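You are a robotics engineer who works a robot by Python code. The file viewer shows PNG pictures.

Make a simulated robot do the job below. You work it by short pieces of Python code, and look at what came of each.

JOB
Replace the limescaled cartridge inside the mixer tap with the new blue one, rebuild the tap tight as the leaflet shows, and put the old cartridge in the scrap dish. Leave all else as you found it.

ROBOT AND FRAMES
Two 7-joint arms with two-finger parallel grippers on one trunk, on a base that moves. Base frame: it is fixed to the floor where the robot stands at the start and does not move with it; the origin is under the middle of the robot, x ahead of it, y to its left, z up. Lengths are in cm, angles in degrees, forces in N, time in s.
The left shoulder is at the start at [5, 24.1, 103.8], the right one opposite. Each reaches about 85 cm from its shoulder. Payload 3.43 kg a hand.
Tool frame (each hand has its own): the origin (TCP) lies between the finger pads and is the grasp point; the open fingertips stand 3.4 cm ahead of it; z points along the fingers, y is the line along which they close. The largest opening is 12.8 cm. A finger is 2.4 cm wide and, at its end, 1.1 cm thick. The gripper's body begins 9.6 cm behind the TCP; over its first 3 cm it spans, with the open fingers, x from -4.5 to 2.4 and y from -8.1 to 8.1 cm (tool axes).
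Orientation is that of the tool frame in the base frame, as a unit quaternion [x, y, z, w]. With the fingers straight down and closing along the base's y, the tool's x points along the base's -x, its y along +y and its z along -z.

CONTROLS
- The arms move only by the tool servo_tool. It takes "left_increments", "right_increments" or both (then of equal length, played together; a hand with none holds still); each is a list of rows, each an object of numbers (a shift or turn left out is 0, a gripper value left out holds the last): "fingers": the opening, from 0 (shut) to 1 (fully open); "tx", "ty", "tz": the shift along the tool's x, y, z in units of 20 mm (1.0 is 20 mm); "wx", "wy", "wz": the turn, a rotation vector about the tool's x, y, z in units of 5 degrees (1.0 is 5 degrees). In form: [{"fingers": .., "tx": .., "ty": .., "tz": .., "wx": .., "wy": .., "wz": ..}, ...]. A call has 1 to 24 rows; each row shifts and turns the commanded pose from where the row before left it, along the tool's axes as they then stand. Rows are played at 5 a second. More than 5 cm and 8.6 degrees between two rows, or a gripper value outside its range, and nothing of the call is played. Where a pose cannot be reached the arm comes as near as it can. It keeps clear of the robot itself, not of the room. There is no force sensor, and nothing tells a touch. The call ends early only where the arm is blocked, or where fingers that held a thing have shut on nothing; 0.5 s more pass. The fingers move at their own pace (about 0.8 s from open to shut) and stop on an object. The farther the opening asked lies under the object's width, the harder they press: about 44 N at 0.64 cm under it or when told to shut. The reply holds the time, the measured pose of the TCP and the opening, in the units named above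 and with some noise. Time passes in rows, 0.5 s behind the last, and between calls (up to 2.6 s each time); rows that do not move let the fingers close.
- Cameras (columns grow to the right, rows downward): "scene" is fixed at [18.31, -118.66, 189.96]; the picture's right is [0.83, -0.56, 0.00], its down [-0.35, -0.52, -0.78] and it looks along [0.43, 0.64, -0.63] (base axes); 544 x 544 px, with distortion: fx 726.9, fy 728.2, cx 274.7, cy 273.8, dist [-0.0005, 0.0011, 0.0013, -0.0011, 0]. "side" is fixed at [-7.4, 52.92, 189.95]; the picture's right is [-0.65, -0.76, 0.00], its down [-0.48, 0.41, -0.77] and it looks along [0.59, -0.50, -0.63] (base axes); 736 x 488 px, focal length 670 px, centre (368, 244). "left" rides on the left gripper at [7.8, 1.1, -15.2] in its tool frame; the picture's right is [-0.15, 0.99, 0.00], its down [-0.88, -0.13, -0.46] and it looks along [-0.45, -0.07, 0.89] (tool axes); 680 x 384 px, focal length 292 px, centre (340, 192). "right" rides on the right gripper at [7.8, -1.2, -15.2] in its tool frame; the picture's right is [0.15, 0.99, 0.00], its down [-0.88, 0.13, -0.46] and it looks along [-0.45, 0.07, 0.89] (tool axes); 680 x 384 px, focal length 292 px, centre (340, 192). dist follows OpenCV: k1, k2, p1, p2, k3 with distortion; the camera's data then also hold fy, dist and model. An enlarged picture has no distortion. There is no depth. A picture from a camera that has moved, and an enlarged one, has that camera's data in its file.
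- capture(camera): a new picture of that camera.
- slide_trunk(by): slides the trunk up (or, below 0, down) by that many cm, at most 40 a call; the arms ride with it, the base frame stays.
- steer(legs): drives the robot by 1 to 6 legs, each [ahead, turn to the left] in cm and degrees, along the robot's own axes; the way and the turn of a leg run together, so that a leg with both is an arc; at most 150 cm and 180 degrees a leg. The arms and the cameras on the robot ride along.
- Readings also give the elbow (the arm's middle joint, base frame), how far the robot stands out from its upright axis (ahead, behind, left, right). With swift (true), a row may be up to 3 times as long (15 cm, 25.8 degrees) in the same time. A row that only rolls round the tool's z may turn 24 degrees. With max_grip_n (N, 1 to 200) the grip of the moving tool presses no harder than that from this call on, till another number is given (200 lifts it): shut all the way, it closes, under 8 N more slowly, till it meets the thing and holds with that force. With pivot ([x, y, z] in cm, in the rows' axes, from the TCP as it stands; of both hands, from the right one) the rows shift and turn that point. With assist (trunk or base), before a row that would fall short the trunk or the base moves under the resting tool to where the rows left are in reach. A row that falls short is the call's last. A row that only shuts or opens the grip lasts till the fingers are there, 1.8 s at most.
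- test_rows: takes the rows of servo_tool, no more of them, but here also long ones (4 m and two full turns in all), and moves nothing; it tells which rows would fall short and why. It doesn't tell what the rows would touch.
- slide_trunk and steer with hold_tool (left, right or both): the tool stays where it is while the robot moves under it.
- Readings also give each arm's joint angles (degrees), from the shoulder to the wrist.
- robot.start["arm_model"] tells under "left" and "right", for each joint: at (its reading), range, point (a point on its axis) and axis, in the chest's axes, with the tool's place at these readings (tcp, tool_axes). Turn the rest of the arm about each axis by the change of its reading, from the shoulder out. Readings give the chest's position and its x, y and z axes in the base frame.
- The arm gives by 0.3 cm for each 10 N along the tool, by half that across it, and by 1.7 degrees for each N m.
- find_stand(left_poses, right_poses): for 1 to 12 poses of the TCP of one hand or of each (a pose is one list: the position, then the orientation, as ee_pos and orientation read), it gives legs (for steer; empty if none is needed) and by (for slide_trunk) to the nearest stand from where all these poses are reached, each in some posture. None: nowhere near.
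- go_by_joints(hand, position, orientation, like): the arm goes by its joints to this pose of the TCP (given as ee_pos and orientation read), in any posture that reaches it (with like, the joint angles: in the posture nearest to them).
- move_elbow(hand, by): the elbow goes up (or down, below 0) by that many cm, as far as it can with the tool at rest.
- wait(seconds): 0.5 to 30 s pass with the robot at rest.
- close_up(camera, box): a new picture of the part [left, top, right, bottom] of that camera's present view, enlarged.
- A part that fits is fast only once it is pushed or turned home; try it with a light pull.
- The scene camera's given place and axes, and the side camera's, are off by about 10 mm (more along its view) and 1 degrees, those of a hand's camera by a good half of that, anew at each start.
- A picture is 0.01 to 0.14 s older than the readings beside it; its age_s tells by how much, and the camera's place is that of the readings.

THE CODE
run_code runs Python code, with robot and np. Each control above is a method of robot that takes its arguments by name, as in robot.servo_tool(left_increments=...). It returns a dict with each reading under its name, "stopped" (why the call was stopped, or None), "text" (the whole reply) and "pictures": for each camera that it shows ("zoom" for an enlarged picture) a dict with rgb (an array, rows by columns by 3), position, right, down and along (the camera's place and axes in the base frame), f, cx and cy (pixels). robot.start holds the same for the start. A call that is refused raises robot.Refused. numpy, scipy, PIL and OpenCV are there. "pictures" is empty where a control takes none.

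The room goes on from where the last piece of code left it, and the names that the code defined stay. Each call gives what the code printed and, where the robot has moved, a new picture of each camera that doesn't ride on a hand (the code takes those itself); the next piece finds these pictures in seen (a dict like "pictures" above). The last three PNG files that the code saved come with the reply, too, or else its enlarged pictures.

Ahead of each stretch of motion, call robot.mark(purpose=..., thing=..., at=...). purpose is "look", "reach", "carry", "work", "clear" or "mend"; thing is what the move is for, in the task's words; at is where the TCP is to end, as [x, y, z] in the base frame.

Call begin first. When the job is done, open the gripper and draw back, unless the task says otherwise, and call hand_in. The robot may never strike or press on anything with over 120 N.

Request:
begin()

```text
The code runs in /workdir/runs/start0.
clock: 0.0
left_ee_pos: [30.39, 1.86, 117.71]
left_orientation: [-0.001, 1.0, 0.0, 0.0]
left_width: 12.81
left_joint angles: [138.6, 10.6, -79.4, 76.2, -43.6, 115.2, -98.6]
left_elbow: [25.32, 28.14, 127.04]
right_ee_pos: [39.7, -34.23, 114.52]
right_orientation: [0.0, 1.0, -0.001, 0.001]
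right_width: 12.81
right_joint angles: [-14.7, 141.2, 36.5, 78.3, -42.1, 107.9, -160.0]
right_elbow: [12.72, -42.55, 127.39]
trunk travel left (down, up): [-20.9, 19.2]
robot x, y, heading: [-0.24, 0.16, -0.1]
stands out: [44.2, 28.0, 34.4, 49.8]
chest position: [0.07, 0.05, 103.77]
chest axes: [[1.0, 0.0, 0.0], [0.0, 1.0, 0.0], [0.0, 0.0, 1.0]]
at 0 s; pictures: scene, side
```

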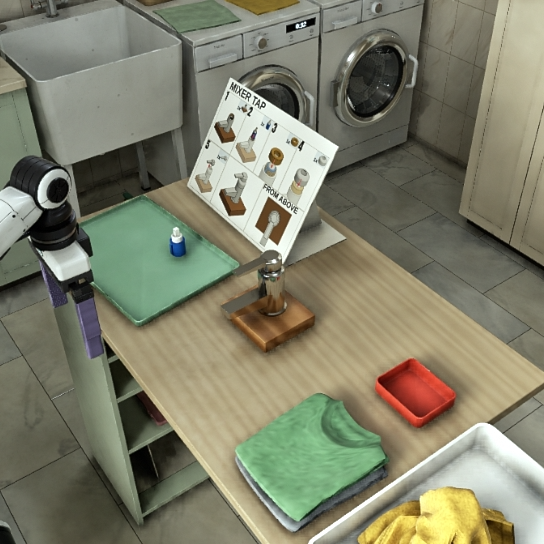

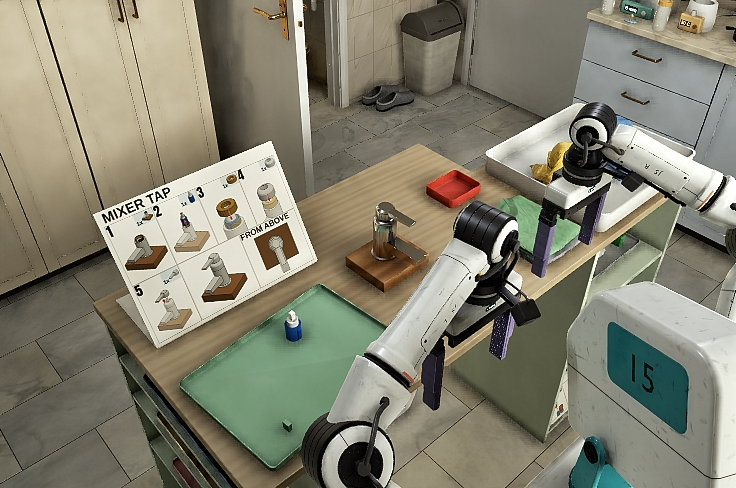

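```python
from PIL import Image
def save(p,name):
    Image.fromarray(np.asarray(p['rgb']).astype(np.uint8)).save(name)
r=robot.close_up(camera='side',box=[85,130,325,360]); print(r['text']); save(r['pictures']['zoom'],'a.png')
r=robot.close_up(camera='scene',box=[175,70,355,270]); save(r['pictures']['zoom'],'b.png')
r=robot.close_up(camera='scene',box=[215,240,325,360]); save(r['pictures']['zoom'],'c.png')
print(robot.start.keys()); print(robot.start['arm_model'])
print({k:(v if k!='rgb' else v.shape) for k,v in r['pictures']['zoom'].items()})
```

```text
2.12 times; it has an f, cx and cy of its own
dict_keys(['stopped', 'text', 'clock', 'left_ee_pos', 'left_orientation', 'left_width', 'left_joint angles', 'left_elbow', 'right_ee_pos', 'right_orientation', 'right_width', 'right_joint angles', 'right_elbow', 'trunk travel left (down, up)', 'robot x, y, heading', 'stands out', 'chest position', 'chest axes', 'pictures', 'arm_model'])
{'left': {'at': [138.65, 10.63, -79.35, 76.21, -43.61, 115.16, -98.59], 'range': [[-66.0, 170.0], [-23.0, 147.0], [-147.0, 147.0], [2.0, 144.0], [-164.0, 164.0], [-115.0, 115.0], [-172.0, 172.0]], 'point': [[5.0, 17.67, 0.0], [5.0, 24.11, 0.0], [11.04, 25.83, 6.86], [25.09, 27.9, 23.39], [27.67, 20.14, 28.79], [30.46, 1.9, 37.49], [30.46, 1.89, 31.99]], 'axis': [[0.0, -1.0, 0.0], [-0.7507, 0.0, 0.6607], [-0.6493, -0.1845, -0.7378], [0.7603, -0.1816, -0.6237], [-0.1365, 0.8941, -0.4266], [0.9885, 0.151, 0.0002], [-0.0004, 0.0015, 1.0]], 'slides': [False, False, False, False, False, False, False], 'tcp': [30.47, 1.86, 13.9], 'tool_axes': [[-1.0, -0.0016, -0.0004], [-0.0016, 1.0, -0.0015], [0.0004, -0.0015, -1.0]]}, 'right': {'at': [-14.7, 141.16, 36.51, 78.26, -42.12, 107.87, -159.97], 'range': [[-66.0, 170.0], [-23.0, 147.0], [-147.0, 147.0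], [2.0, 144.0], [-164.0, 164.0], [-115.0, 115.0], [-172.0, 172.0]], 'point': [[5.0, -17.68, 0.0], [5.0, -24.12, 0.0], [6.84, -29.95, 7.01], [12.87, -42.63, 23.67], [21.49, -40.92, 28.03], [39.72, -34.27, 34.29], [39.73, -34.27, 28.79]], 'axis': [[0.0, -1.0, 0.0], [-0.9673, 0.0, 0.2537], [0.1976, -0.6272, 0.7534], [-0.4476, 0.626, 0.6386], [0.8941, 0.326, 0.3071], [-0.3427, 0.9394, 0.0005], [0.0001, 0.0005, -1.0]], 'slides': [False, False, False, False, False, False, False], 'tcp': [39.73, -34.26, 10.69], 'tool_axes': [[-1.0, -0.0002, -0.0001], [-0.0002, 1.0, 0.0005], [0.0001, 0.0005, -1.0]]}}
{'position': array([  18.31, -118.66,  189.96]), 'right': array([ 0.8298, -0.558 ,  0.    ]), 'down': array([-0.3526, -0.5243, -0.7751]), 'along': array([ 0.4325,  0.6432, -0.6318]), 'f': 3301.5, 'cx': 293.2, 'cy': 153.2, 'age_s': 0.022, 'rgb': (544, 544, 3)}
at 0 s; pictures: a.png, b.png, c.png
```

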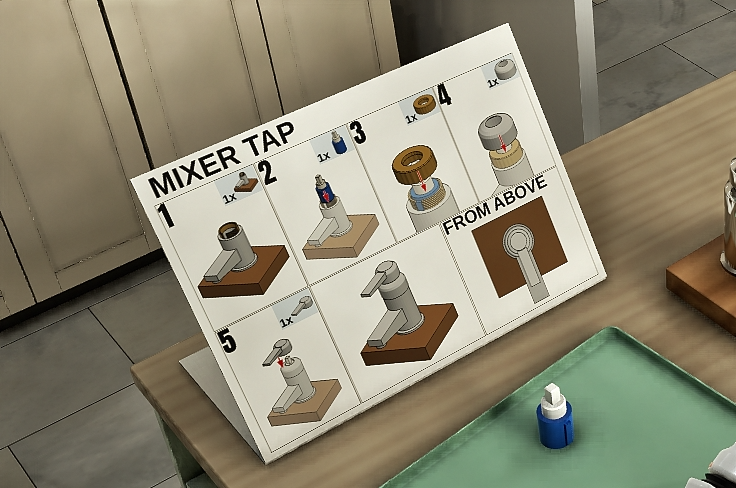

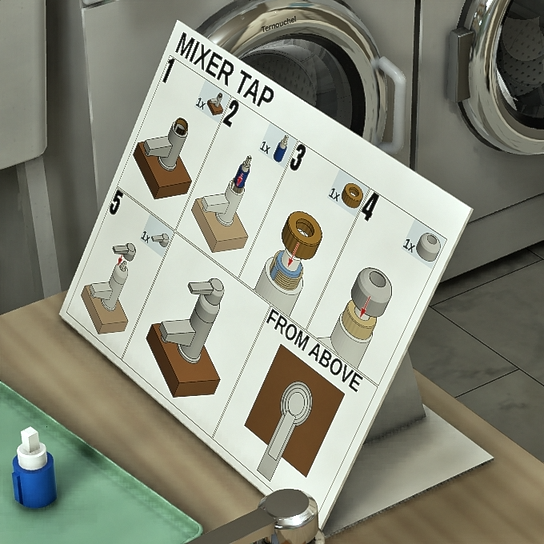

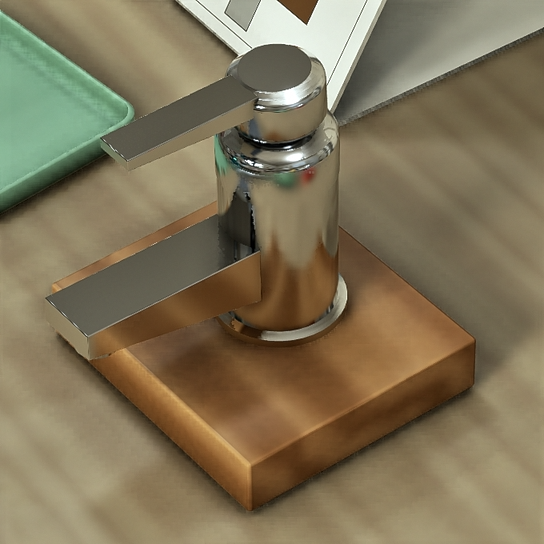

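```python
r=robot.close_up(camera='side',box=[100,195,220,275]); save(r['pictures']['zoom'],'a.png')
r=robot.close_up(camera='side',box=[185,150,305,245]); save(r['pictures']['zoom'],'b.png')
r=robot.close_up(camera='side',box=[135,235,275,335]); save(r['pictures']['zoom'],'c.png')
```

```text
at 0 s; pictures: a.png, b.png, c.png
```

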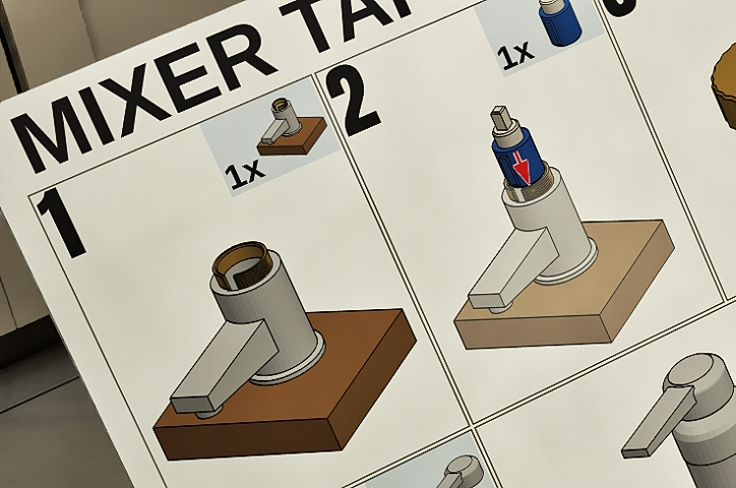

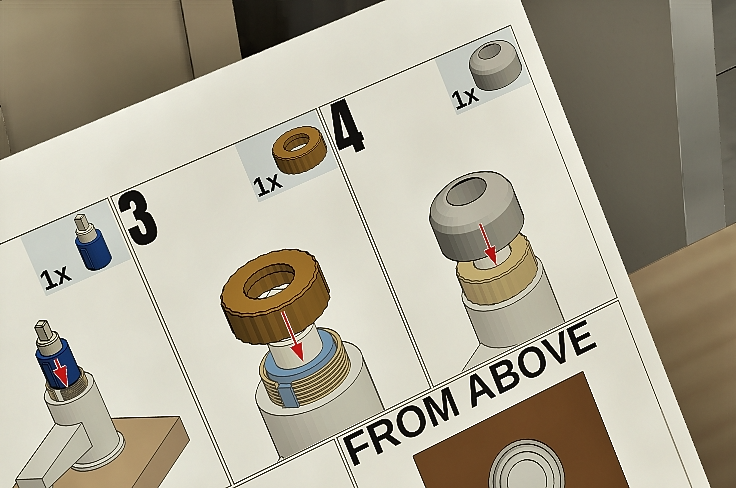

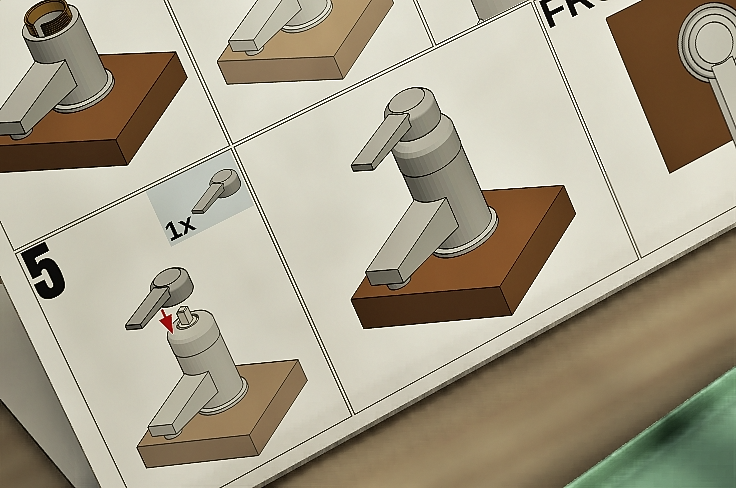

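```python
r=robot.close_up(camera='side',box=[255,300,335,355]); save(r['pictures']['zoom'],'a.png'); Zs_cart=r['pictures']['zoom']
r=robot.close_up(camera='side',box=[325,190,465,300]); save(r['pictures']['zoom'],'b.png'); Zs_tap=r['pictures']['zoom']
r=robot.close_up(camera='scene',box=[150,212,210,272]); save(r['pictures']['zoom'],'c.png'); Zc_cart=r['pictures']['zoom']
```

```text
at 0 s; pictures: a.png, b.png, c.png
```

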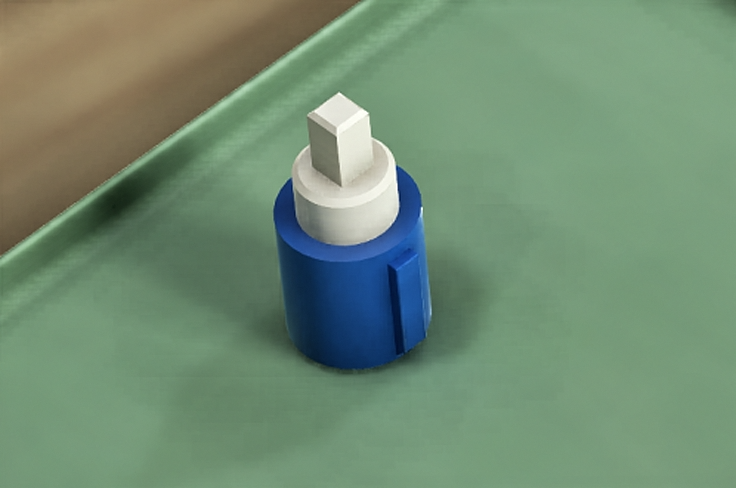

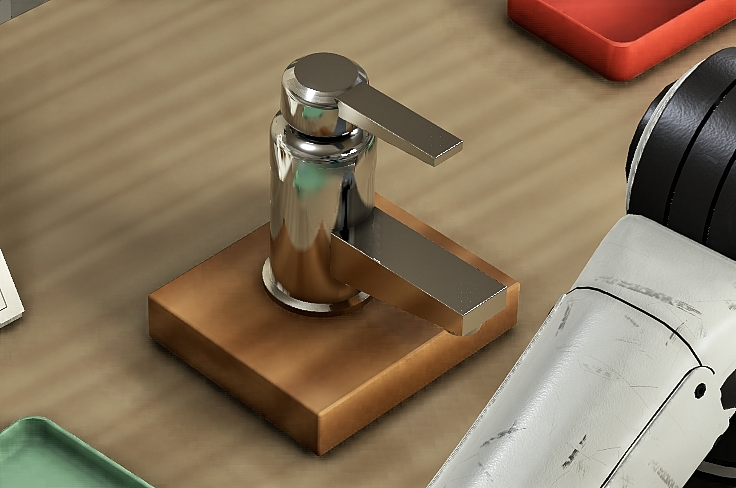

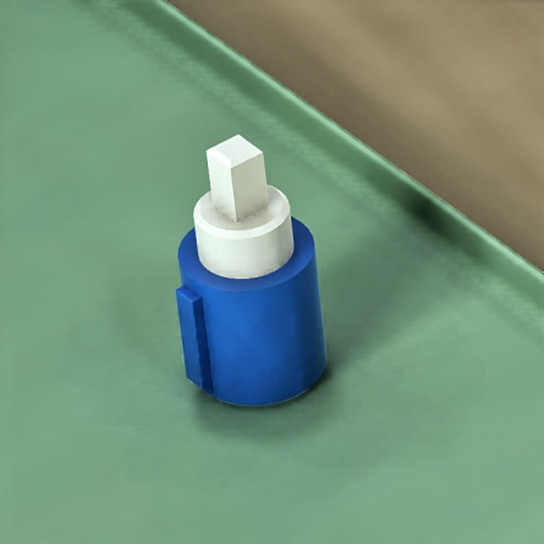

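```python
r=robot.close_up(camera='side',box=[170,270,410,480]); save(r['pictures']['zoom'],'a.png'); Zs_tray=r['pictures']['zoom']
r=robot.capture(camera='left'); L0=r['pictures']['left']; save(L0,'b.png')
r=robot.capture(camera='right'); R0=r['pictures']['right']; save(R0,'c.png')
for p in (L0,R0,robot.start['pictures']['scene'],robot.start['pictures']['side']): print({k:(v if k!='rgb' else v.shape) for k,v in p.items()})
```

```text
{'position': array([ 22.77,   3.14, 132.94]), 'right': array([1.452e-01, 9.895e-01, 1.000e-04]), 'down': array([ 0.8808, -0.1293,  0.4555]), 'along': array([ 0.4507, -0.0661, -0.8902]), 'f': 291.5, 'cx': 340.0, 'cy': 192.0, 'age_s': 0.019, 'rgb': (384, 680, 3)}
{'position': array([ 31.9 , -35.37, 129.68]), 'right': array([-1.481e-01,  9.890e-01,  3.000e-04]), 'down': array([0.8804, 0.1318, 0.4556]), 'along': array([ 0.4505,  0.0677, -0.8902]), 'f': 291.5, 'cx': 340.0, 'cy': 192.0, 'age_s': 0.021, 'rgb': (384, 680, 3)}
{'position': array([  18.31, -118.66,  189.96]), 'right': array([ 0.8298, -0.558 ,  0.    ]), 'down': array([-0.3526, -0.5243, -0.7751]), 'along': array([ 0.4325,  0.6432, -0.6318]), 'f': 726.9, 'cx': 274.7, 'cy': 273.8, 'fy': 728.2, 'dist': array([-0.0005,  0.0011,  0.0013, -0.0011,  0.    ]), 'model': 'radial', 'age_s': 0.022, 'rgb': (544, 544, 3)}
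{'position': array([ -7.4 ,  52.92, 189.95]), 'right': array([-0.6475, -0.7621,  0.    ]), 'down': array([-0.4838,  0.4111, -0.7726]), 'along': array([ 0.5888, -0.5003, -0.6349]), 'f': 670.4, 'cx': 368.0, 'cy': 244.0, 'age_s': 0.033, 'rgb': (488, 736, 3)}
at 0 s; pictures: a.png, b.png, c.png
```

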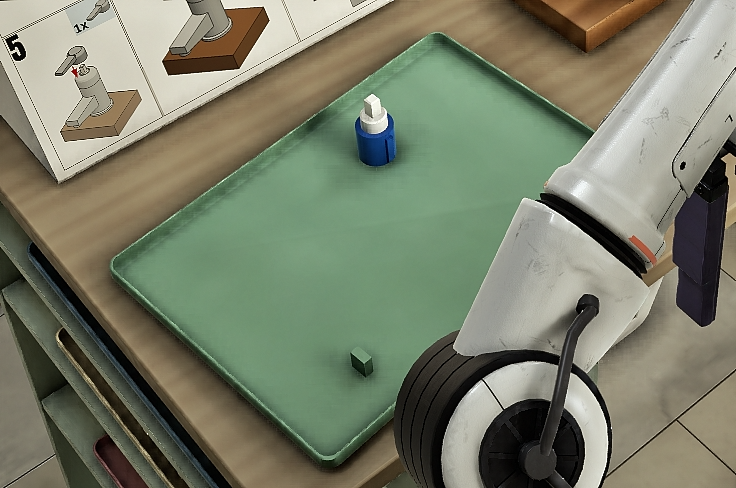

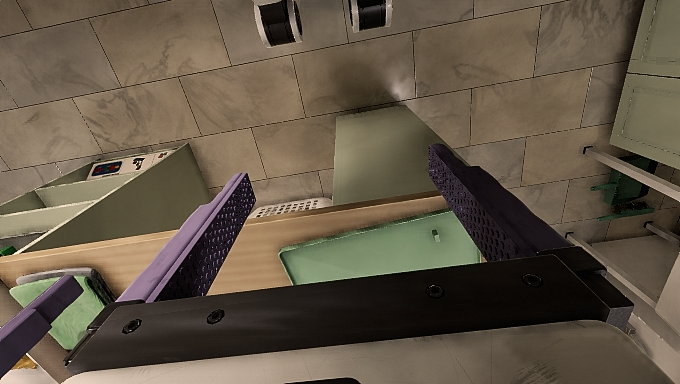

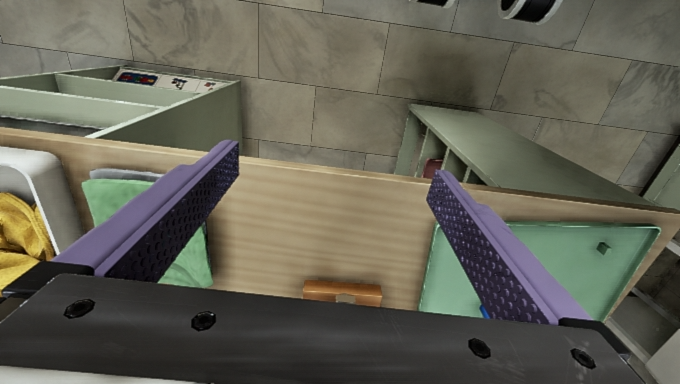

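```python
from scipy.spatial.transform import Rotation as Rot
from scipy.optimize import least_squares
import cv2
np.set_printoptions(precision=2,suppress=True,linewidth=160)
def ray(p,uv):
    d=p['along']+p['right']*(uv[0]-p['cx'])/p['f']+p['down']*(uv[1]-p['cy'])/p.get('fy',p['f'])
    return np.array(p['position'],float),d/np.linalg.norm(d)
def proj(p,X):
    v=np.asarray(X,float)-p['position']; z=v@p['along']
    return np.stack([p['cx']+p['f']*(v@p['right'])/z,p['cy']+p.get('fy',p['f'])*(v@p['down'])/z],-1)
def tri(*obs):
    A=np.zeros((3,3));b=np.zeros(3);rs=[ray(p,uv) for p,uv in obs]
    for o,d in rs:
        M=np.eye(3)-np.outer(d,d);A+=M;b+=M@o
    X=np.linalg.solve(A,b)
    return X,max(np.linalg.norm(np.cross(X-o,d)) for o,d in rs)
def onz(p,uv,z):
    o,d=ray(p,uv);return o+d*(z-o[2])/d[2]
def zoom(cam,box,name=None):
    p=robot.close_up(camera=cam,box=[int(b) for b in box])['pictures']['zoom']
    if name: save(p,name)
    return p
Zc_tap=zoom('scene',[215,240,325,360])
pts={'board--':((251,464),(520,283)),'board-+':((52,286),(320,414)),'levertop':((274,68),(326,73)),'lt+':((101,138),(434,158)),'lt-':((127,160),(463,141)),'sp+':((46,297),(463,315)),'sp-':((89,335),(506,287))}
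for k,(a,b) in pts.items(): print(k,*tri((Zc_tap,a),(Zs_tap,b)))
print('stem',*tri((Zc_cart,(235,151)),(Zs_cart,(339,110))))
Zc_f=zoom('scene',[20,250,130,370],'a.png')
Zs_fr=zoom('side',[510,190,630,290],'b.png')
Zs_fl=zoom('side',[400,310,540,420],'c.png')
```

```text
board-- [ 73.09 -33.89  90.51] 0.058844722956877156
board-+ [ 72.02 -19.27  90.63] 0.10397397110543183
levertop [ 79.62 -25.99 104.03] 0.027267568904985953
lt+ [ 71.34 -25.56 103.77] 0.08951856961019679
lt- [ 71.41 -27.48 103.83] 0.05574353110874002
sp+ [ 68.48 -25.21  96.08] 0.08219869784990202
sp- [ 68.72 -28.29  96.04] 0.03598526740150641
stem [73.95  3.55 95.1 ] 0.09722094673825415
at 0 s; pictures: a.png, b.png, c.png
```

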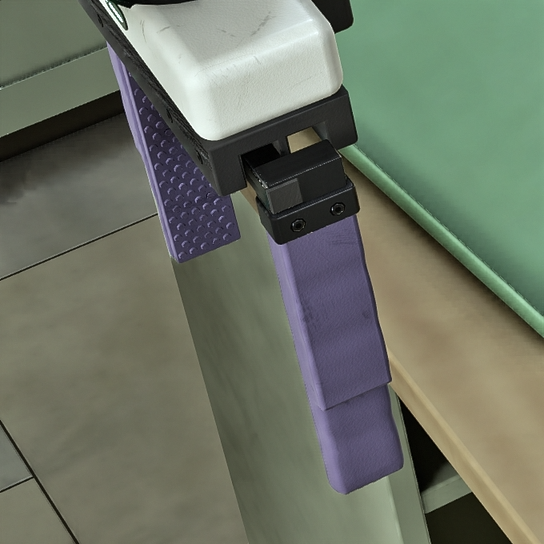

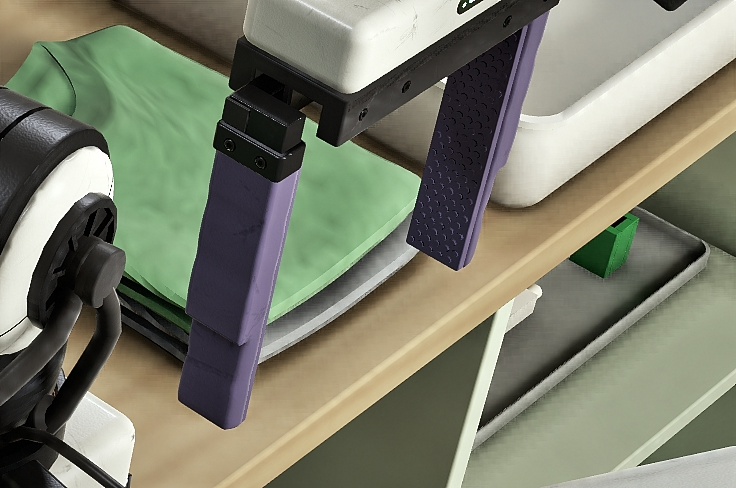

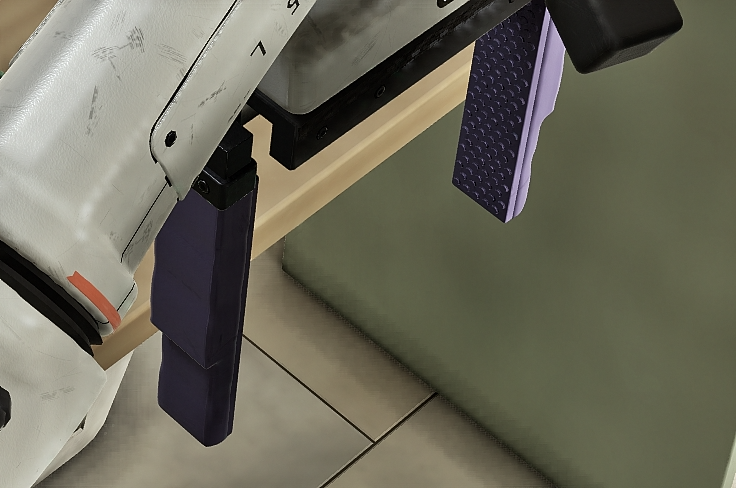

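```python
S=robot.start
def pose(r,h): return np.array(r[h+'_ee_pos'],float),Rot.from_quat(r[h+'_orientation'])
def tipc(r,h,sx,sy,outer=False):
    # sx, sy in tool axes
    p,R=pose(r,h);w=r[h+'_width']/2+(1.1 if outer else 0)
    return p+R.apply([sx*1.2,sy*w,3.4])
known=[(Zc_f,'scene',tipc(S,'right',1,1),(177,262)),(Zc_f,'scene',tipc(S,'right',-1,1),(241,238)),
(Zc_f,'scene',tipc(S,'right',1,-1,True),(343,494)),(Zc_f,'scene',tipc(S,'right',-1,-1,True),(404,468)),
(Zs_fr,'side',tipc(S,'right',-1,-1),(406,241)),(Zs_fr,'side',tipc(S,'right',1,-1),(456,271)),
(Zs_fr,'side',tipc(S,'right',-1,1,True),(178,399)),(Zs_fr,'side',tipc(S,'right',1,1,True),(226,429)),
(Zs_fl,'side',tipc(S,'left',-1,-1),(452,183)),(Zs_fl,'side',tipc(S,'left',1,-1),(505,223)),
(Zs_fl,'side',tipc(S,'left',-1,1,True),(158,405)),(Zs_fl,'side',tipc(S,'left',1,1,True),(208,447))]
for p,c,X,uv in known: print(c,X,proj(p,X),uv,(np.array(uv)-proj(p,X))/p['f']*np.linalg.norm(X-p['position']))
Zr1=zoom('right',[280,200,440,320],'a.png')
Zr2=zoom('right',[520,190,680,290],'b.png')
Zl1=zoom('left',[260,180,500,300],'c.png')
```

```text
scene [ 38.51 -27.83 111.1 ] [220.58 288.31] (177, 262) [-1.61 -0.97]
scene [ 40.91 -27.83 111.11] [284.69 262.95] (241, 238) [-1.62 -0.93]
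scene [ 38.51 -41.74 111.13] [378.36 525.51] (343, 494) [-1.2  -1.07]
scene [ 40.91 -41.74 111.14] [446.24 495.82] (404, 468) [-1.44 -0.95]
side [ 40.91 -40.64 111.14] [427.29 238.91] (406, 241) [-0.86  0.08]
side [ 38.51 -40.64 111.13] [480.23 269.39] (456, 271) [-0.97  0.06]
side [ 40.91 -26.73 111.11] [195.55 396.13] (178, 399) [-0.65  0.11]
side [ 38.51 -26.73 111.1 ] [248.84 430.32] (226, 429) [-0.85 -0.05]
side [ 31.6   -4.54 114.31] [468.29 182.73] (452, 183) [-0.56  0.01]
side [ 29.2   -4.55 114.31] [523.33 224.61] (505, 223) [-0.63 -0.06]
side [ 31.57   9.37 114.31] [170.56 402.26] (158, 405) [-0.4   0.09]
side [ 29.17   9.36 114.31] [225.21 450.73] (208, 447) [-0.55 -0.12]
at 0 s; pictures: a.png, b.png, c.png
```

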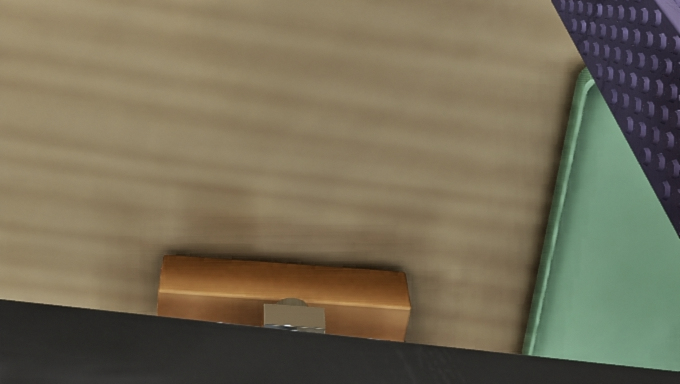

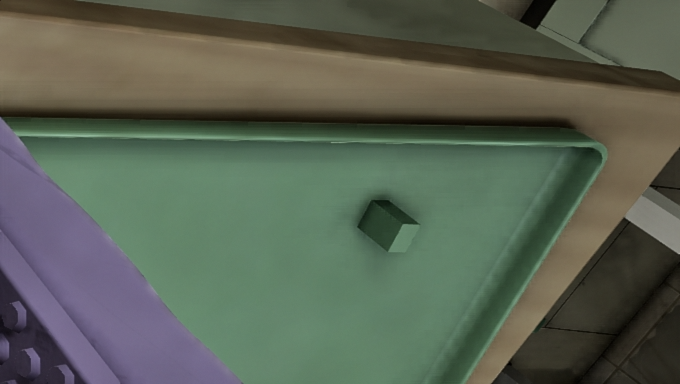

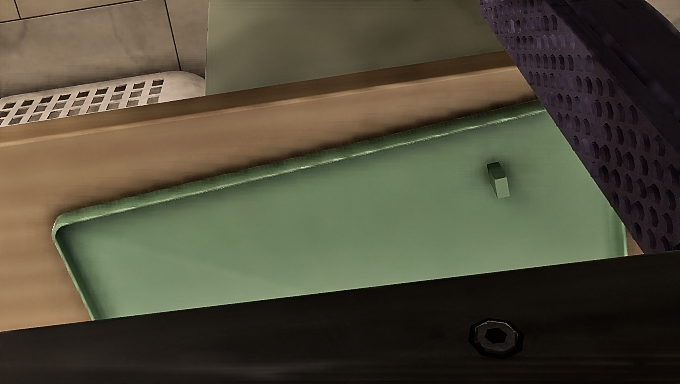

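```python
Zc_dish=zoom('scene',[365,340,465,440],'a.png')
Zs_dish=zoom('side',[390,135,510,215],'b.png')
Zc_tray=zoom('scene',[70,170,250,350],'c.png')
Zs_leaf=zoom('side',[85,130,325,360]); Zc_leaf=zoom('scene',[175,70,355,270])
```

```text
at 0 s; pictures: a.png, b.png, c.png
```

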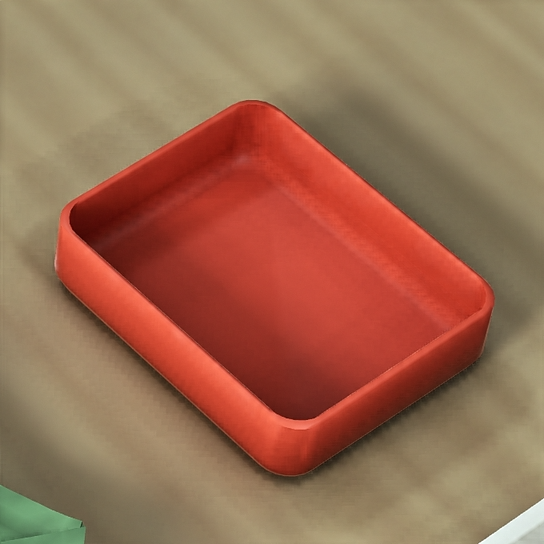

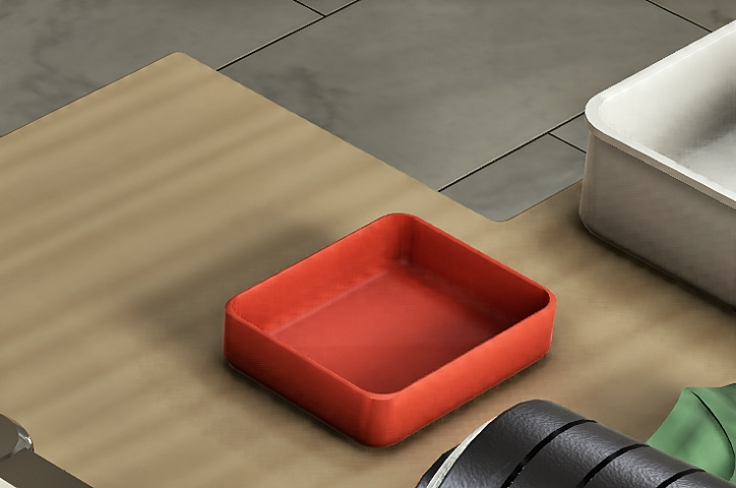

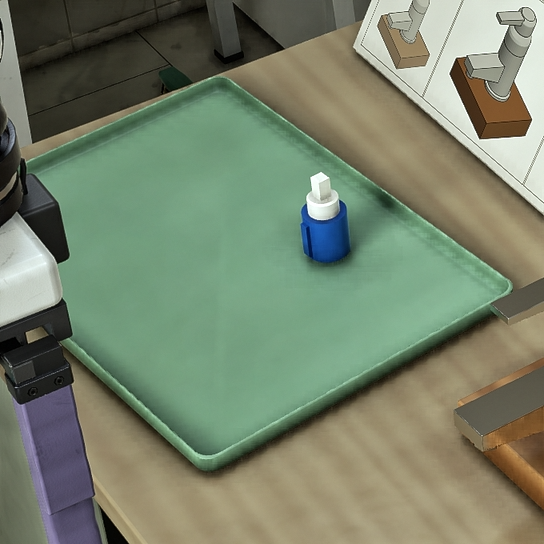

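```python
def mosaic(ps,name,cols=2):
    ims=[np.asarray(p['rgb'] if isinstance(p,dict) else p).astype(np.uint8) for p in ps]
    h=max(i.shape[0] for i in ims);w=max(i.shape[1] for i in ims);rows=(len(ims)+cols-1)//cols
    M=np.zeros((h*rows,w*cols,3),np.uint8)
    for k,i in enumerate(ims): M[(k//cols)*h:(k//cols)*h+i.shape[0],(k%cols)*w:(k%cols)*w+i.shape[1]]=i
    Image.fromarray(M).save(name)
def bright(p,g=0.6): return (255*(np.asarray(p['rgb'])/255.)**g).astype(np.uint8)
Zr_fa=zoom('right',[180,125,293,189]);Zr_fb=zoom('right',[380,155,493,219])
Zl_fa=zoom('left',[190,155,303,219]);Zl_fb=zoom('left',[380,125,493,189])
mosaic([bright(Zr_fa),bright(Zr_fb)],'a.png',1);mosaic([bright(Zl_fa),bright(Zl_fb)],'b.png',1)
```

```text
at 0 s; pictures: a.png, b.png
```

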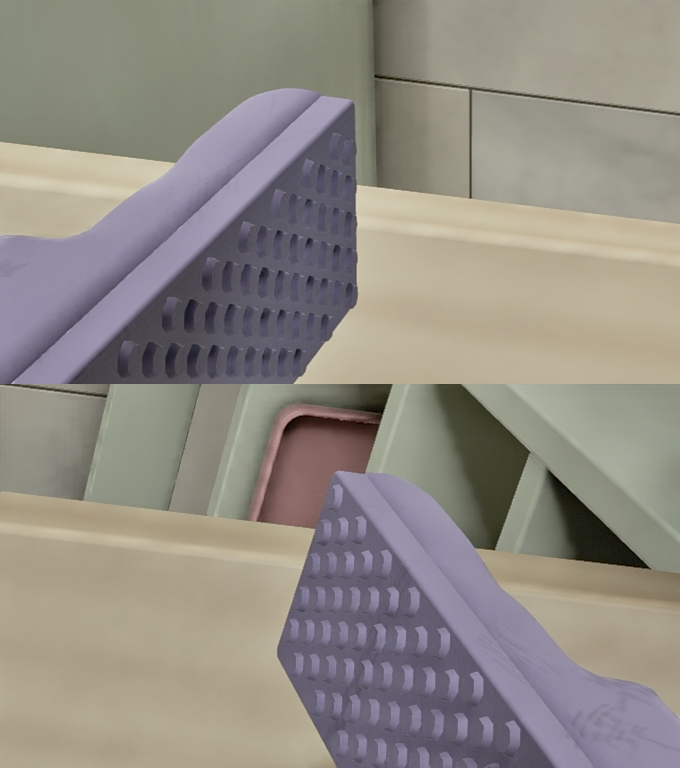

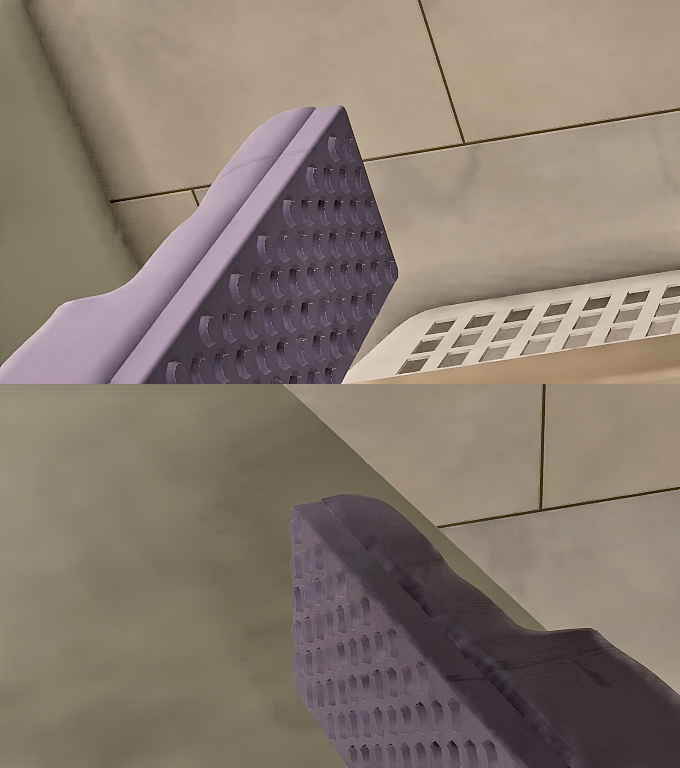

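```python
known+= [(Zr_fa,'right',tipc(S,'right',1,-1),(354,99)),(Zr_fa,'right',tipc(S,'right',-1,-1),(357,303)),
(Zr_fb,'right',tipc(S,'right',1,1),(335,87)),(Zr_fb,'right',tipc(S,'right',-1,1),(276,271)),
(Zl_fa,'left',tipc(S,'left',1,-1),(343,105)),(Zl_fa,'left',tipc(S,'left',-1,-1),(399,274)),
(Zl_fb,'left',tipc(S,'left',1,1),(292,121)),(Zl_fb,'left',tipc(S,'left',-1,1),(297,313))]
for p,c,X,uv in known[12:]: print(c,proj(p,X),uv,(np.array(uv)-proj(p,X))/p['f']*np.linalg.norm(X-p['position']))
CAMS=['scene','side','left','right']
corr={c:np.zeros(6) for c in CAMS}
def fix(p,c,cr=None):
    cr=corr[c] if cr is None else cr
    B=np.stack([p['right'],p['down'],p['along']],1)
    q=dict(p);q['position']=np.array(p['position'])+B@cr[:3]
    B2=B@Rot.from_rotvec(np.radians(cr[3:])).as_matrix()
    q['right'],q['down'],q['along']=B2.T
    return q
ties={k:[(Zc_tap,'scene',a),(Zs_tap,'side',b)] for k,(a,b) in pts.items()}
ties['stem']=[(Zc_cart,'scene',(235,151)),(Zs_cart,'side',(339,110))]
ties['board--'].append((Zr1,'right',(159,291)));ties['board-+'].append((Zr1,'right',(411,309)))
ties['sp-'].append((Zr1,'right',(264,324)));ties['sp+'].append((Zr1,'right',(325,328)))
ties['rest']=[(Zs_tray,'side',(361,354)),(Zr2,'right',(404,238)),(Zl1,'left',(502,187))]
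ties['leafTL']=[(Zs_leaf,'side',(131,179)),(Zc_leaf,'scene',(178,20))]
ties['leafTR']=[(Zs_leaf,'side',(509,24)),(Zc_leaf,'scene',(472,209))]
ties['leafBL']=[(Zs_leaf,'side',(265,462)),(Zc_leaf,'scene',(59,314))]
def bundle(verbose=True):
    names=list(ties)
    X0=[tri(*[(fix(p,c),uv) for p,c,uv in ties[n]])[0] for n in names]
    def res(v):
        cr={c:v[6*i:6*i+6] for i,c in enumerate(CAMS)};out=[]
        for c in CAMS:
            s=np.array([.6,.6,1.,.6,.6,.6]) if c in('scene','side') else np.array([.35,.35,.5,.35,.35,.35])
            out+=list(cr[c]/s)
        for p,c,X,uv in known:
            q=fix(p,c,cr[c]);out+=list((proj(q,X)-uv)/p['f']*np.linalg.norm(X-q['position'])/(0.12 if c in('scene','side') else 0.05))
        for i,n in enumerate(names):
            X=v[24+3*i:27+3*i]
            for p,c,uv in ties[n]:
                q=fix(p,c,cr[c]);d=np.linalg.norm(X-q['position'])
                out+=list((proj(q,X)-uv)/p['f']*d/np.hypot(0.04,d*(1.5/p['f']+(0.001 if c in('left','right') else 0))))
        g=lambda n:v[24+3*names.index(n):27+3*names.index(n)]
        for a,b in level: out.append((g(a)[2]-g(b)[2])/0.06)
        return np.array(out)
    s=least_squares(res,np.concatenate([corr[c] for c in CAMS]+X0))
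    for i,c in enumerate(CAMS): corr[c]=s.x[6*i:6*i+6]
    cov=np.linalg.inv(s.jac.T@s.jac);sd=np.sqrt(np.diag(cov))
    P={n:s.x[24+3*i:27+3*i] for i,n in enumerate(names)}
    if verbose:
        print('cost',s.cost,len(s.fun),'max',np.abs(s.fun).max());print(corr)
        for i,n in enumerate(names): print(n,P[n],sd[24+3*i:27+3*i])
    return P
level=[('leafTL','leafTR'),('board--','board-+')]
P=bundle()
```

```text
right [394.42  97.64] (354, 99) [-0.47  0.02]
right [393.85 296.91] (357, 303) [-0.45  0.07]
right [326.28  77.63] (335, 87) [0.11 0.11]
right [267.96 260.33] (276, 271) [0.1  0.13]
left [317.08  62.25] (343, 105) [0.31 0.52]
left [376.36 245.85] (399, 274) [0.28 0.35]
left [309.21  81.62] (292, 121) [-0.2   0.46]
left [310.45 281.6 ] (297, 313) [-0.16  0.38]
cost 14.10383642714761 124 max 1.5364561021800807
{'scene': array([ 0.33,  0.14, -0.3 , -0.65,  0.63,  0.92]), 'side': array([ 0.11, -0.1 , -0.61,  0.03,  0.22,  0.15]), 'left': array([ 0.01, -0.35, -0.72,  0.02, -0.18,  0.29]), 'right': array([ 0.13, -0.2 ,  0.77, -0.19,  0.07, -0.03])}
board-- [ 73.83 -35.76  89.15] [0.2  0.13 0.22]
board-+ [ 73.   -21.02  89.14] [0.2  0.13 0.22]
levertop [ 80.66 -27.94 102.71] [0.21 0.14 0.2 ]
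lt+ [ 72.26 -27.43 102.53] [0.17 0.12 0.17]
lt- [ 72.29 -29.36 102.61] [0.17 0.12 0.17]
sp+ [ 69.32 -27.    94.75] [0.17 0.11 0.19]
sp- [ 69.51 -30.12  94.76] [0.17 0.11 0.19]
stem [75.48  2.05 93.26] [0.23 0.14 0.22]
rest [57.53 16.41 88.2 ] [0.19 0.18 0.24]
leafTL [105.96  25.71 112.32] [0.44 0.25 0.29]
leafTR [106.39 -16.14 112.32] [0.36 0.21 0.29]
leafBL [91.03 25.55 86.5 ] [0.4  0.26 0.37]
at 0 s; pictures: none, as the robot has not moved
```

```python
SC=S['pictures']['scene'];SD=S['pictures']['side']
def zat(p,uv,xy):
    o,d=ray(p,uv);t=(np.array(xy)-o[:2])@d[:2]/(d[:2]@d[:2]);return o+t*d
c_=lambda p:fix(p,'scene'); s_=lambda p:fix(p,'side'); l_=lambda p:fix(p,'left'); r_=lambda p:fix(p,'right')
print('board bottom',zat(c_(Zc_tap),(251,512),P['board--'][:2]),zat(s_(Zs_tap),(320,455),P['board-+'][:2]))
print('board far',onz(c_(Zc_tap),(475,338),89.15),onz(s_(Zs_tap),(148,296),89.15))
zt=86.2
for n,uv in {'tbl':(178,52),'inner':(497,222)}.items(): print(n,onz(s_(Zs_dish),uv,zt))
for uv in [(105,340),(255,535),(180,180)]: print('edge',onz(c_(SC),uv,zt))
print('dish centre',tri((c_(Zc_dish),(276,258)),(s_(Zs_dish),(391,304))))
for uv in [(250,98),(497,297),(297,432),(58,213)]: print('dish',onz(c_(Zc_dish),uv,89.4))
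for uv in [(220,75),(513,287),(207,462)]: print('tray',onz(c_(Zc_tray),uv,87.6))
for uv in [(108,265),(330,462),(437,30)]: print('tray',onz(s_(Zs_tray),uv,87.6))
for uv in [(320,394),(385,440),(236,452),(295,525)]: print('shirt',onz(c_(SC),uv,89.5))
for uv in [(277,45),(370,28),(336,115),(403,105)]: print('floor L',onz(l_(L0),uv,0),onz(l_(L0),uv,5))
for uv in [(241,80),(411,104),(525,20),(430,5)]: print('floor R',onz(r_(R0),uv,0),onz(r_(R0),uv,5))
zoom('side',[430,300,736,488],'a.png')
zoom('scene',[0,330,260,544],'b.png')
```

```text
board bottom [ 73.82 -35.76  86.29] [ 72.98 -21.03  86.34]
board far [ 86.54 -34.98  89.15] [ 85.69 -20.21  89.15]
tbl [114.64 -72.05  86.2 ]
inner [ 94.11 -72.72  86.2 ]
edge [ 49.53 -14.05  86.2 ]
edge [ 50.41 -67.04  86.2 ]
edge [91.06 29.29 86.2 ]
dish centre (array([ 89.91, -60.95,  89.02]), np.float64(0.020111889318068628))
dish [ 93.97 -55.27  89.4 ]
dish [ 94.4  -66.64  89.4 ]
dish [ 85.06 -66.94  89.4 ]
dish [ 84.98 -55.45  89.4 ]
tray [79.04 26.72 87.6 ]
tray [ 83.78 -11.15  87.6 ]
tray [ 56.8  -14.92  87.6 ]
tray [78.78 26.99 87.6 ]
tray [51.64 23.41 87.6 ]
tray [ 83.84 -11.17  87.6 ]
shirt [ 74.37 -52.43  89.5 ]
shirt [ 77.15 -66.81  89.5 ]
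shirt [ 55.2  -54.31  89.5 ]
shirt [ 55.31 -70.83  89.5 ]
floor L [ 18.97 -22.39   0.  ] [ 19.09 -21.43   5.  ]
floor L [18.68 15.83  0.  ] [18.81 15.35  5.  ]
floor L [50.57 -3.    0.  ] [49.5  -2.76  5.  ]
floor L [50.72 27.24  0.  ] [49.65 26.34  5.  ]
floor R [ 52.18 -73.61   0.  ] [ 51.4  -72.12   5.  ]
floor R [51.09 -1.29  0.  ] [50.35 -2.6   5.  ]
floor R [14.26 33.64  0.  ] [14.95 30.97  5.  ]
floor R [14.99 -3.62  0.  ] [15.65 -4.85  5.  ]
at 0 s; pictures: a.png, b.png
```

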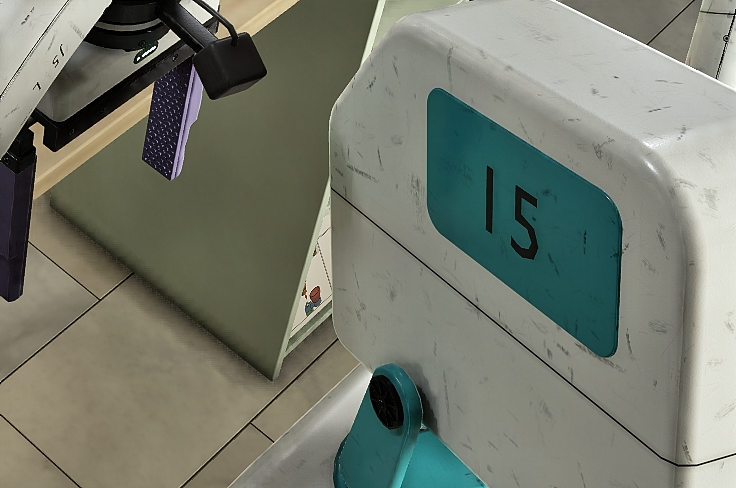

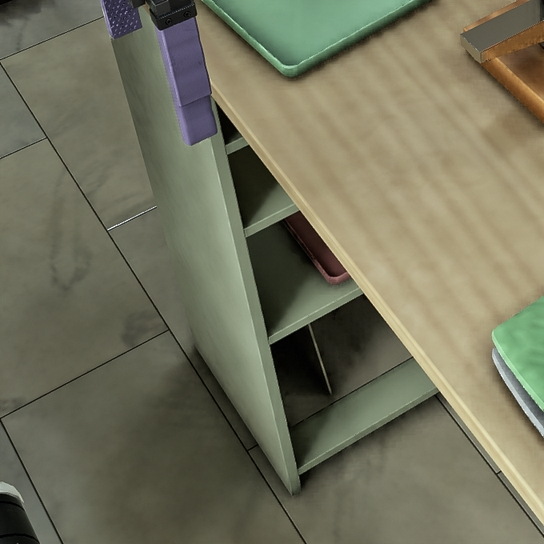

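```python
zoom('left',[220,0,440,124],'a.png')
def zoomat(cam,X,half,name=None):
    p=robot.capture(camera=cam)['pictures'][cam]
    q=fix(p,cam);u,v=proj(q,X);H,W=p['rgb'].shape[:2]
    hh=half*p['f']/((np.asarray(X)-q['position'])@q['along']);hw=hh*W/H
    hh=min(hh,H/2);hw=min(hw,W/2)
    u=np.clip(u,hw,W-hw);v=np.clip(v,hh,H-hh)
    return zoom(cam,np.round([u-hw,v-hh,u+hw,v+hh]),name)
def circ(c,r,z,n=90):
    a=np.linspace(0,2*np.pi,n);return np.stack([c[0]+r*np.cos(a),c[1]+r*np.sin(a),np.full(n,z)],1)
def overlay(p,cam,curves,name=None,scale=1,g=1,dots=True):
    im=np.ascontiguousarray(bright(p,g))
    if scale!=1: im=cv2.resize(im,None,fx=scale,fy=scale,interpolation=cv2.INTER_CUBIC)
    q=fix(p,cam);cols=[(255,0,0),(0,255,0),(0,200,255),(255,0,255),(255,255,0)]
    for i,c in enumerate(curves):
        uv=proj(q,np.atleast_2d(c))*scale
        for u in uv: cv2.circle(im,(int(round(u[0]*16-8)),int(round(u[1]*16-8))),14,cols[i%5],-1,cv2.LINE_AA,4)
    if name: Image.fromarray(im).save(name)
    return im
T=np.array([80.62,-27.94])
Hc=zoomat('scene',[79,-28,100],6);Hs=zoomat('side',[79,-28,100],5.5)
cv=[circ(T,1.45,102.71,40),circ(T,1.95,102.1,40),circ(T,1.95,100.4,40),circ(T,2.45,99.0,40),circ(T,2.9,89.6,40)]
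overlay(Hc,'scene',cv,'b.png',1.6);overlay(Hs,'side',cv,'c.png',1.6);
```

```text
at 0 s; pictures: a.png, b.png, c.png
```

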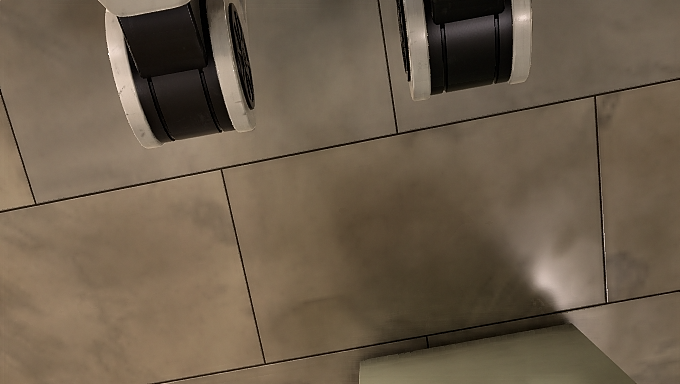

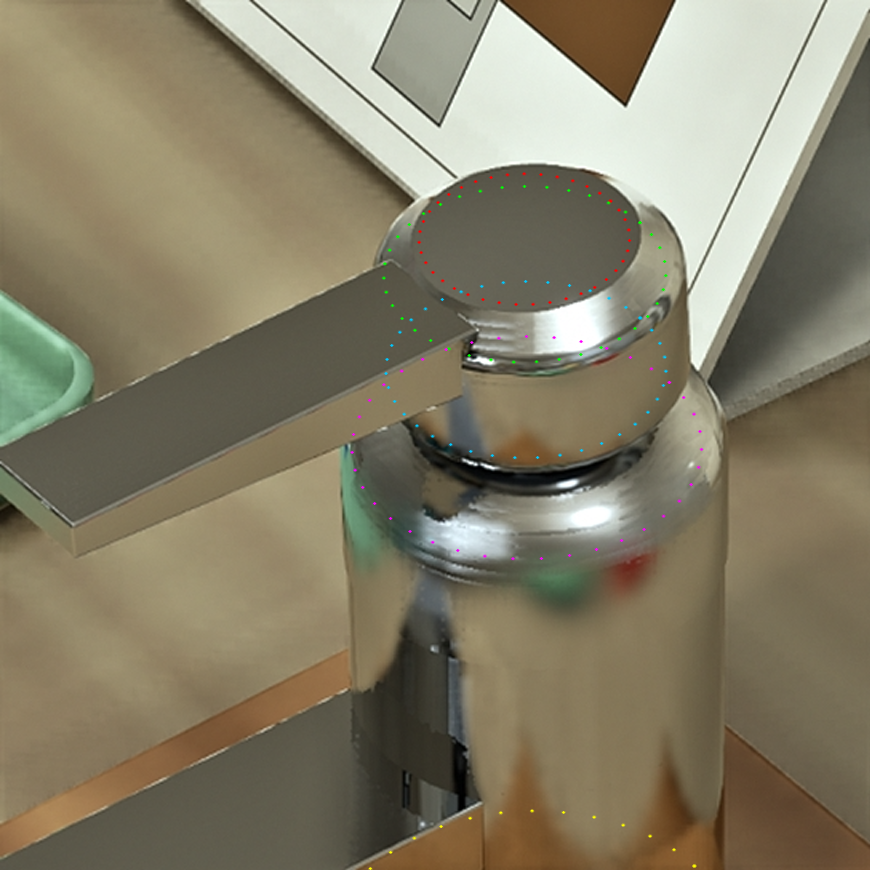

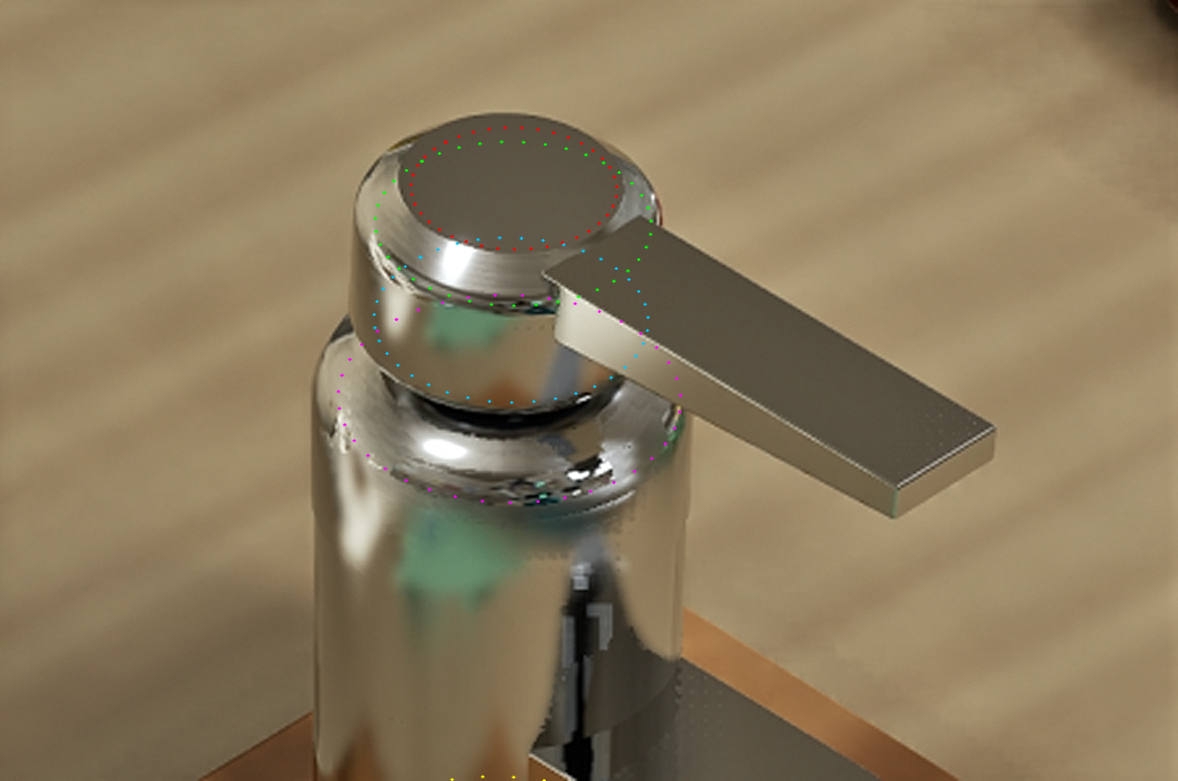

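```python
Zk_r=zoom('right',[380,0,600,124],'a.png');Zk_l=zoom('left',[220,0,440,124])
print(onz(l_(Zk_l),(149,149),68),onz(l_(Zk_l),(520,83),68))
AM=S['arm_model']
def fk(h,q,chestp=np.zeros(3),chestR=np.eye(3),full=False):
    m=AM[h];R=np.eye(3);t=np.zeros(3);ptsj=[]
    for i in range(7):
        a=np.array(m['axis'][i]);a=a/np.linalg.norm(a);p=np.array(m['point'][i])
        ptsj.append(chestp+chestR@(R@p+t))
        Ri=Rot.from_rotvec(a*np.radians(q[i]-m['at'][i])).as_matrix()
        t=t+R@(p-Ri@p);R=R@Ri
    X=chestp+chestR@(R@np.array(m['tcp'])+t);Rt=chestR@R@np.array(m['tool_axes']).T
    return (X,Rt,np.array(ptsj)) if full else (X,Rt)
def down(yaw=0,pitch=0):
    # fingers down, turned by yaw about base z; pitch>0 leans the fingers ahead
    return Rot.from_euler('z',yaw,degrees=True)*Rot.from_euler('y',-pitch,degrees=True)*Rot.from_quat([0,1,0,0])
def pq(p,R): return [float(x) for x in list(p)+list(R.as_quat())]
print(robot.find_stand(left_poses=[pq([80.6,-28,103.7],down(3)),pq([80.6,-28,108],down(3))],right_poses=[pq([80.6,-28,101],down(3)),pq([75.5,2,95],down(3)),pq([88.5,-59.5,95],down(-20))]))
print(robot.find_stand(right_poses=[pq([80.6,-28,101],down(3)),pq([75.5,2,95],down(3)),pq([88.5,-59.5,95],down(-20))]))
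for q4 in (2,10,20,30,40): 
    q=list(AM['right']['at']);q[3]=q4;j=fk('right',q,full=True)[2];print(q4,np.linalg.norm(j[5]-j[1]))
```

```text
[ 20.87 -11.22  68.  ] [20.78 12.96 68.  ]
{'stopped': None, 'text': 'legs: None\nby: None', 'legs': None, 'by': None, 'pictures': {}}
{'stopped': None, 'text': 'legs: [[0.0, -45.0], [42.43, 0.0], [0.0, 105.0]]\nby: 0.0', 'legs': [[0.0, -45.0], [42.43, 0.0], [0.0, 105.0]], 'by': 0.0, 'pictures': {}}
2 61.05072575149446
10 61.107182571575365
20 60.759320322241514
30 59.94917041726497
40 58.682903852158745
at 0 s; pictures: scene, side, a.png
```

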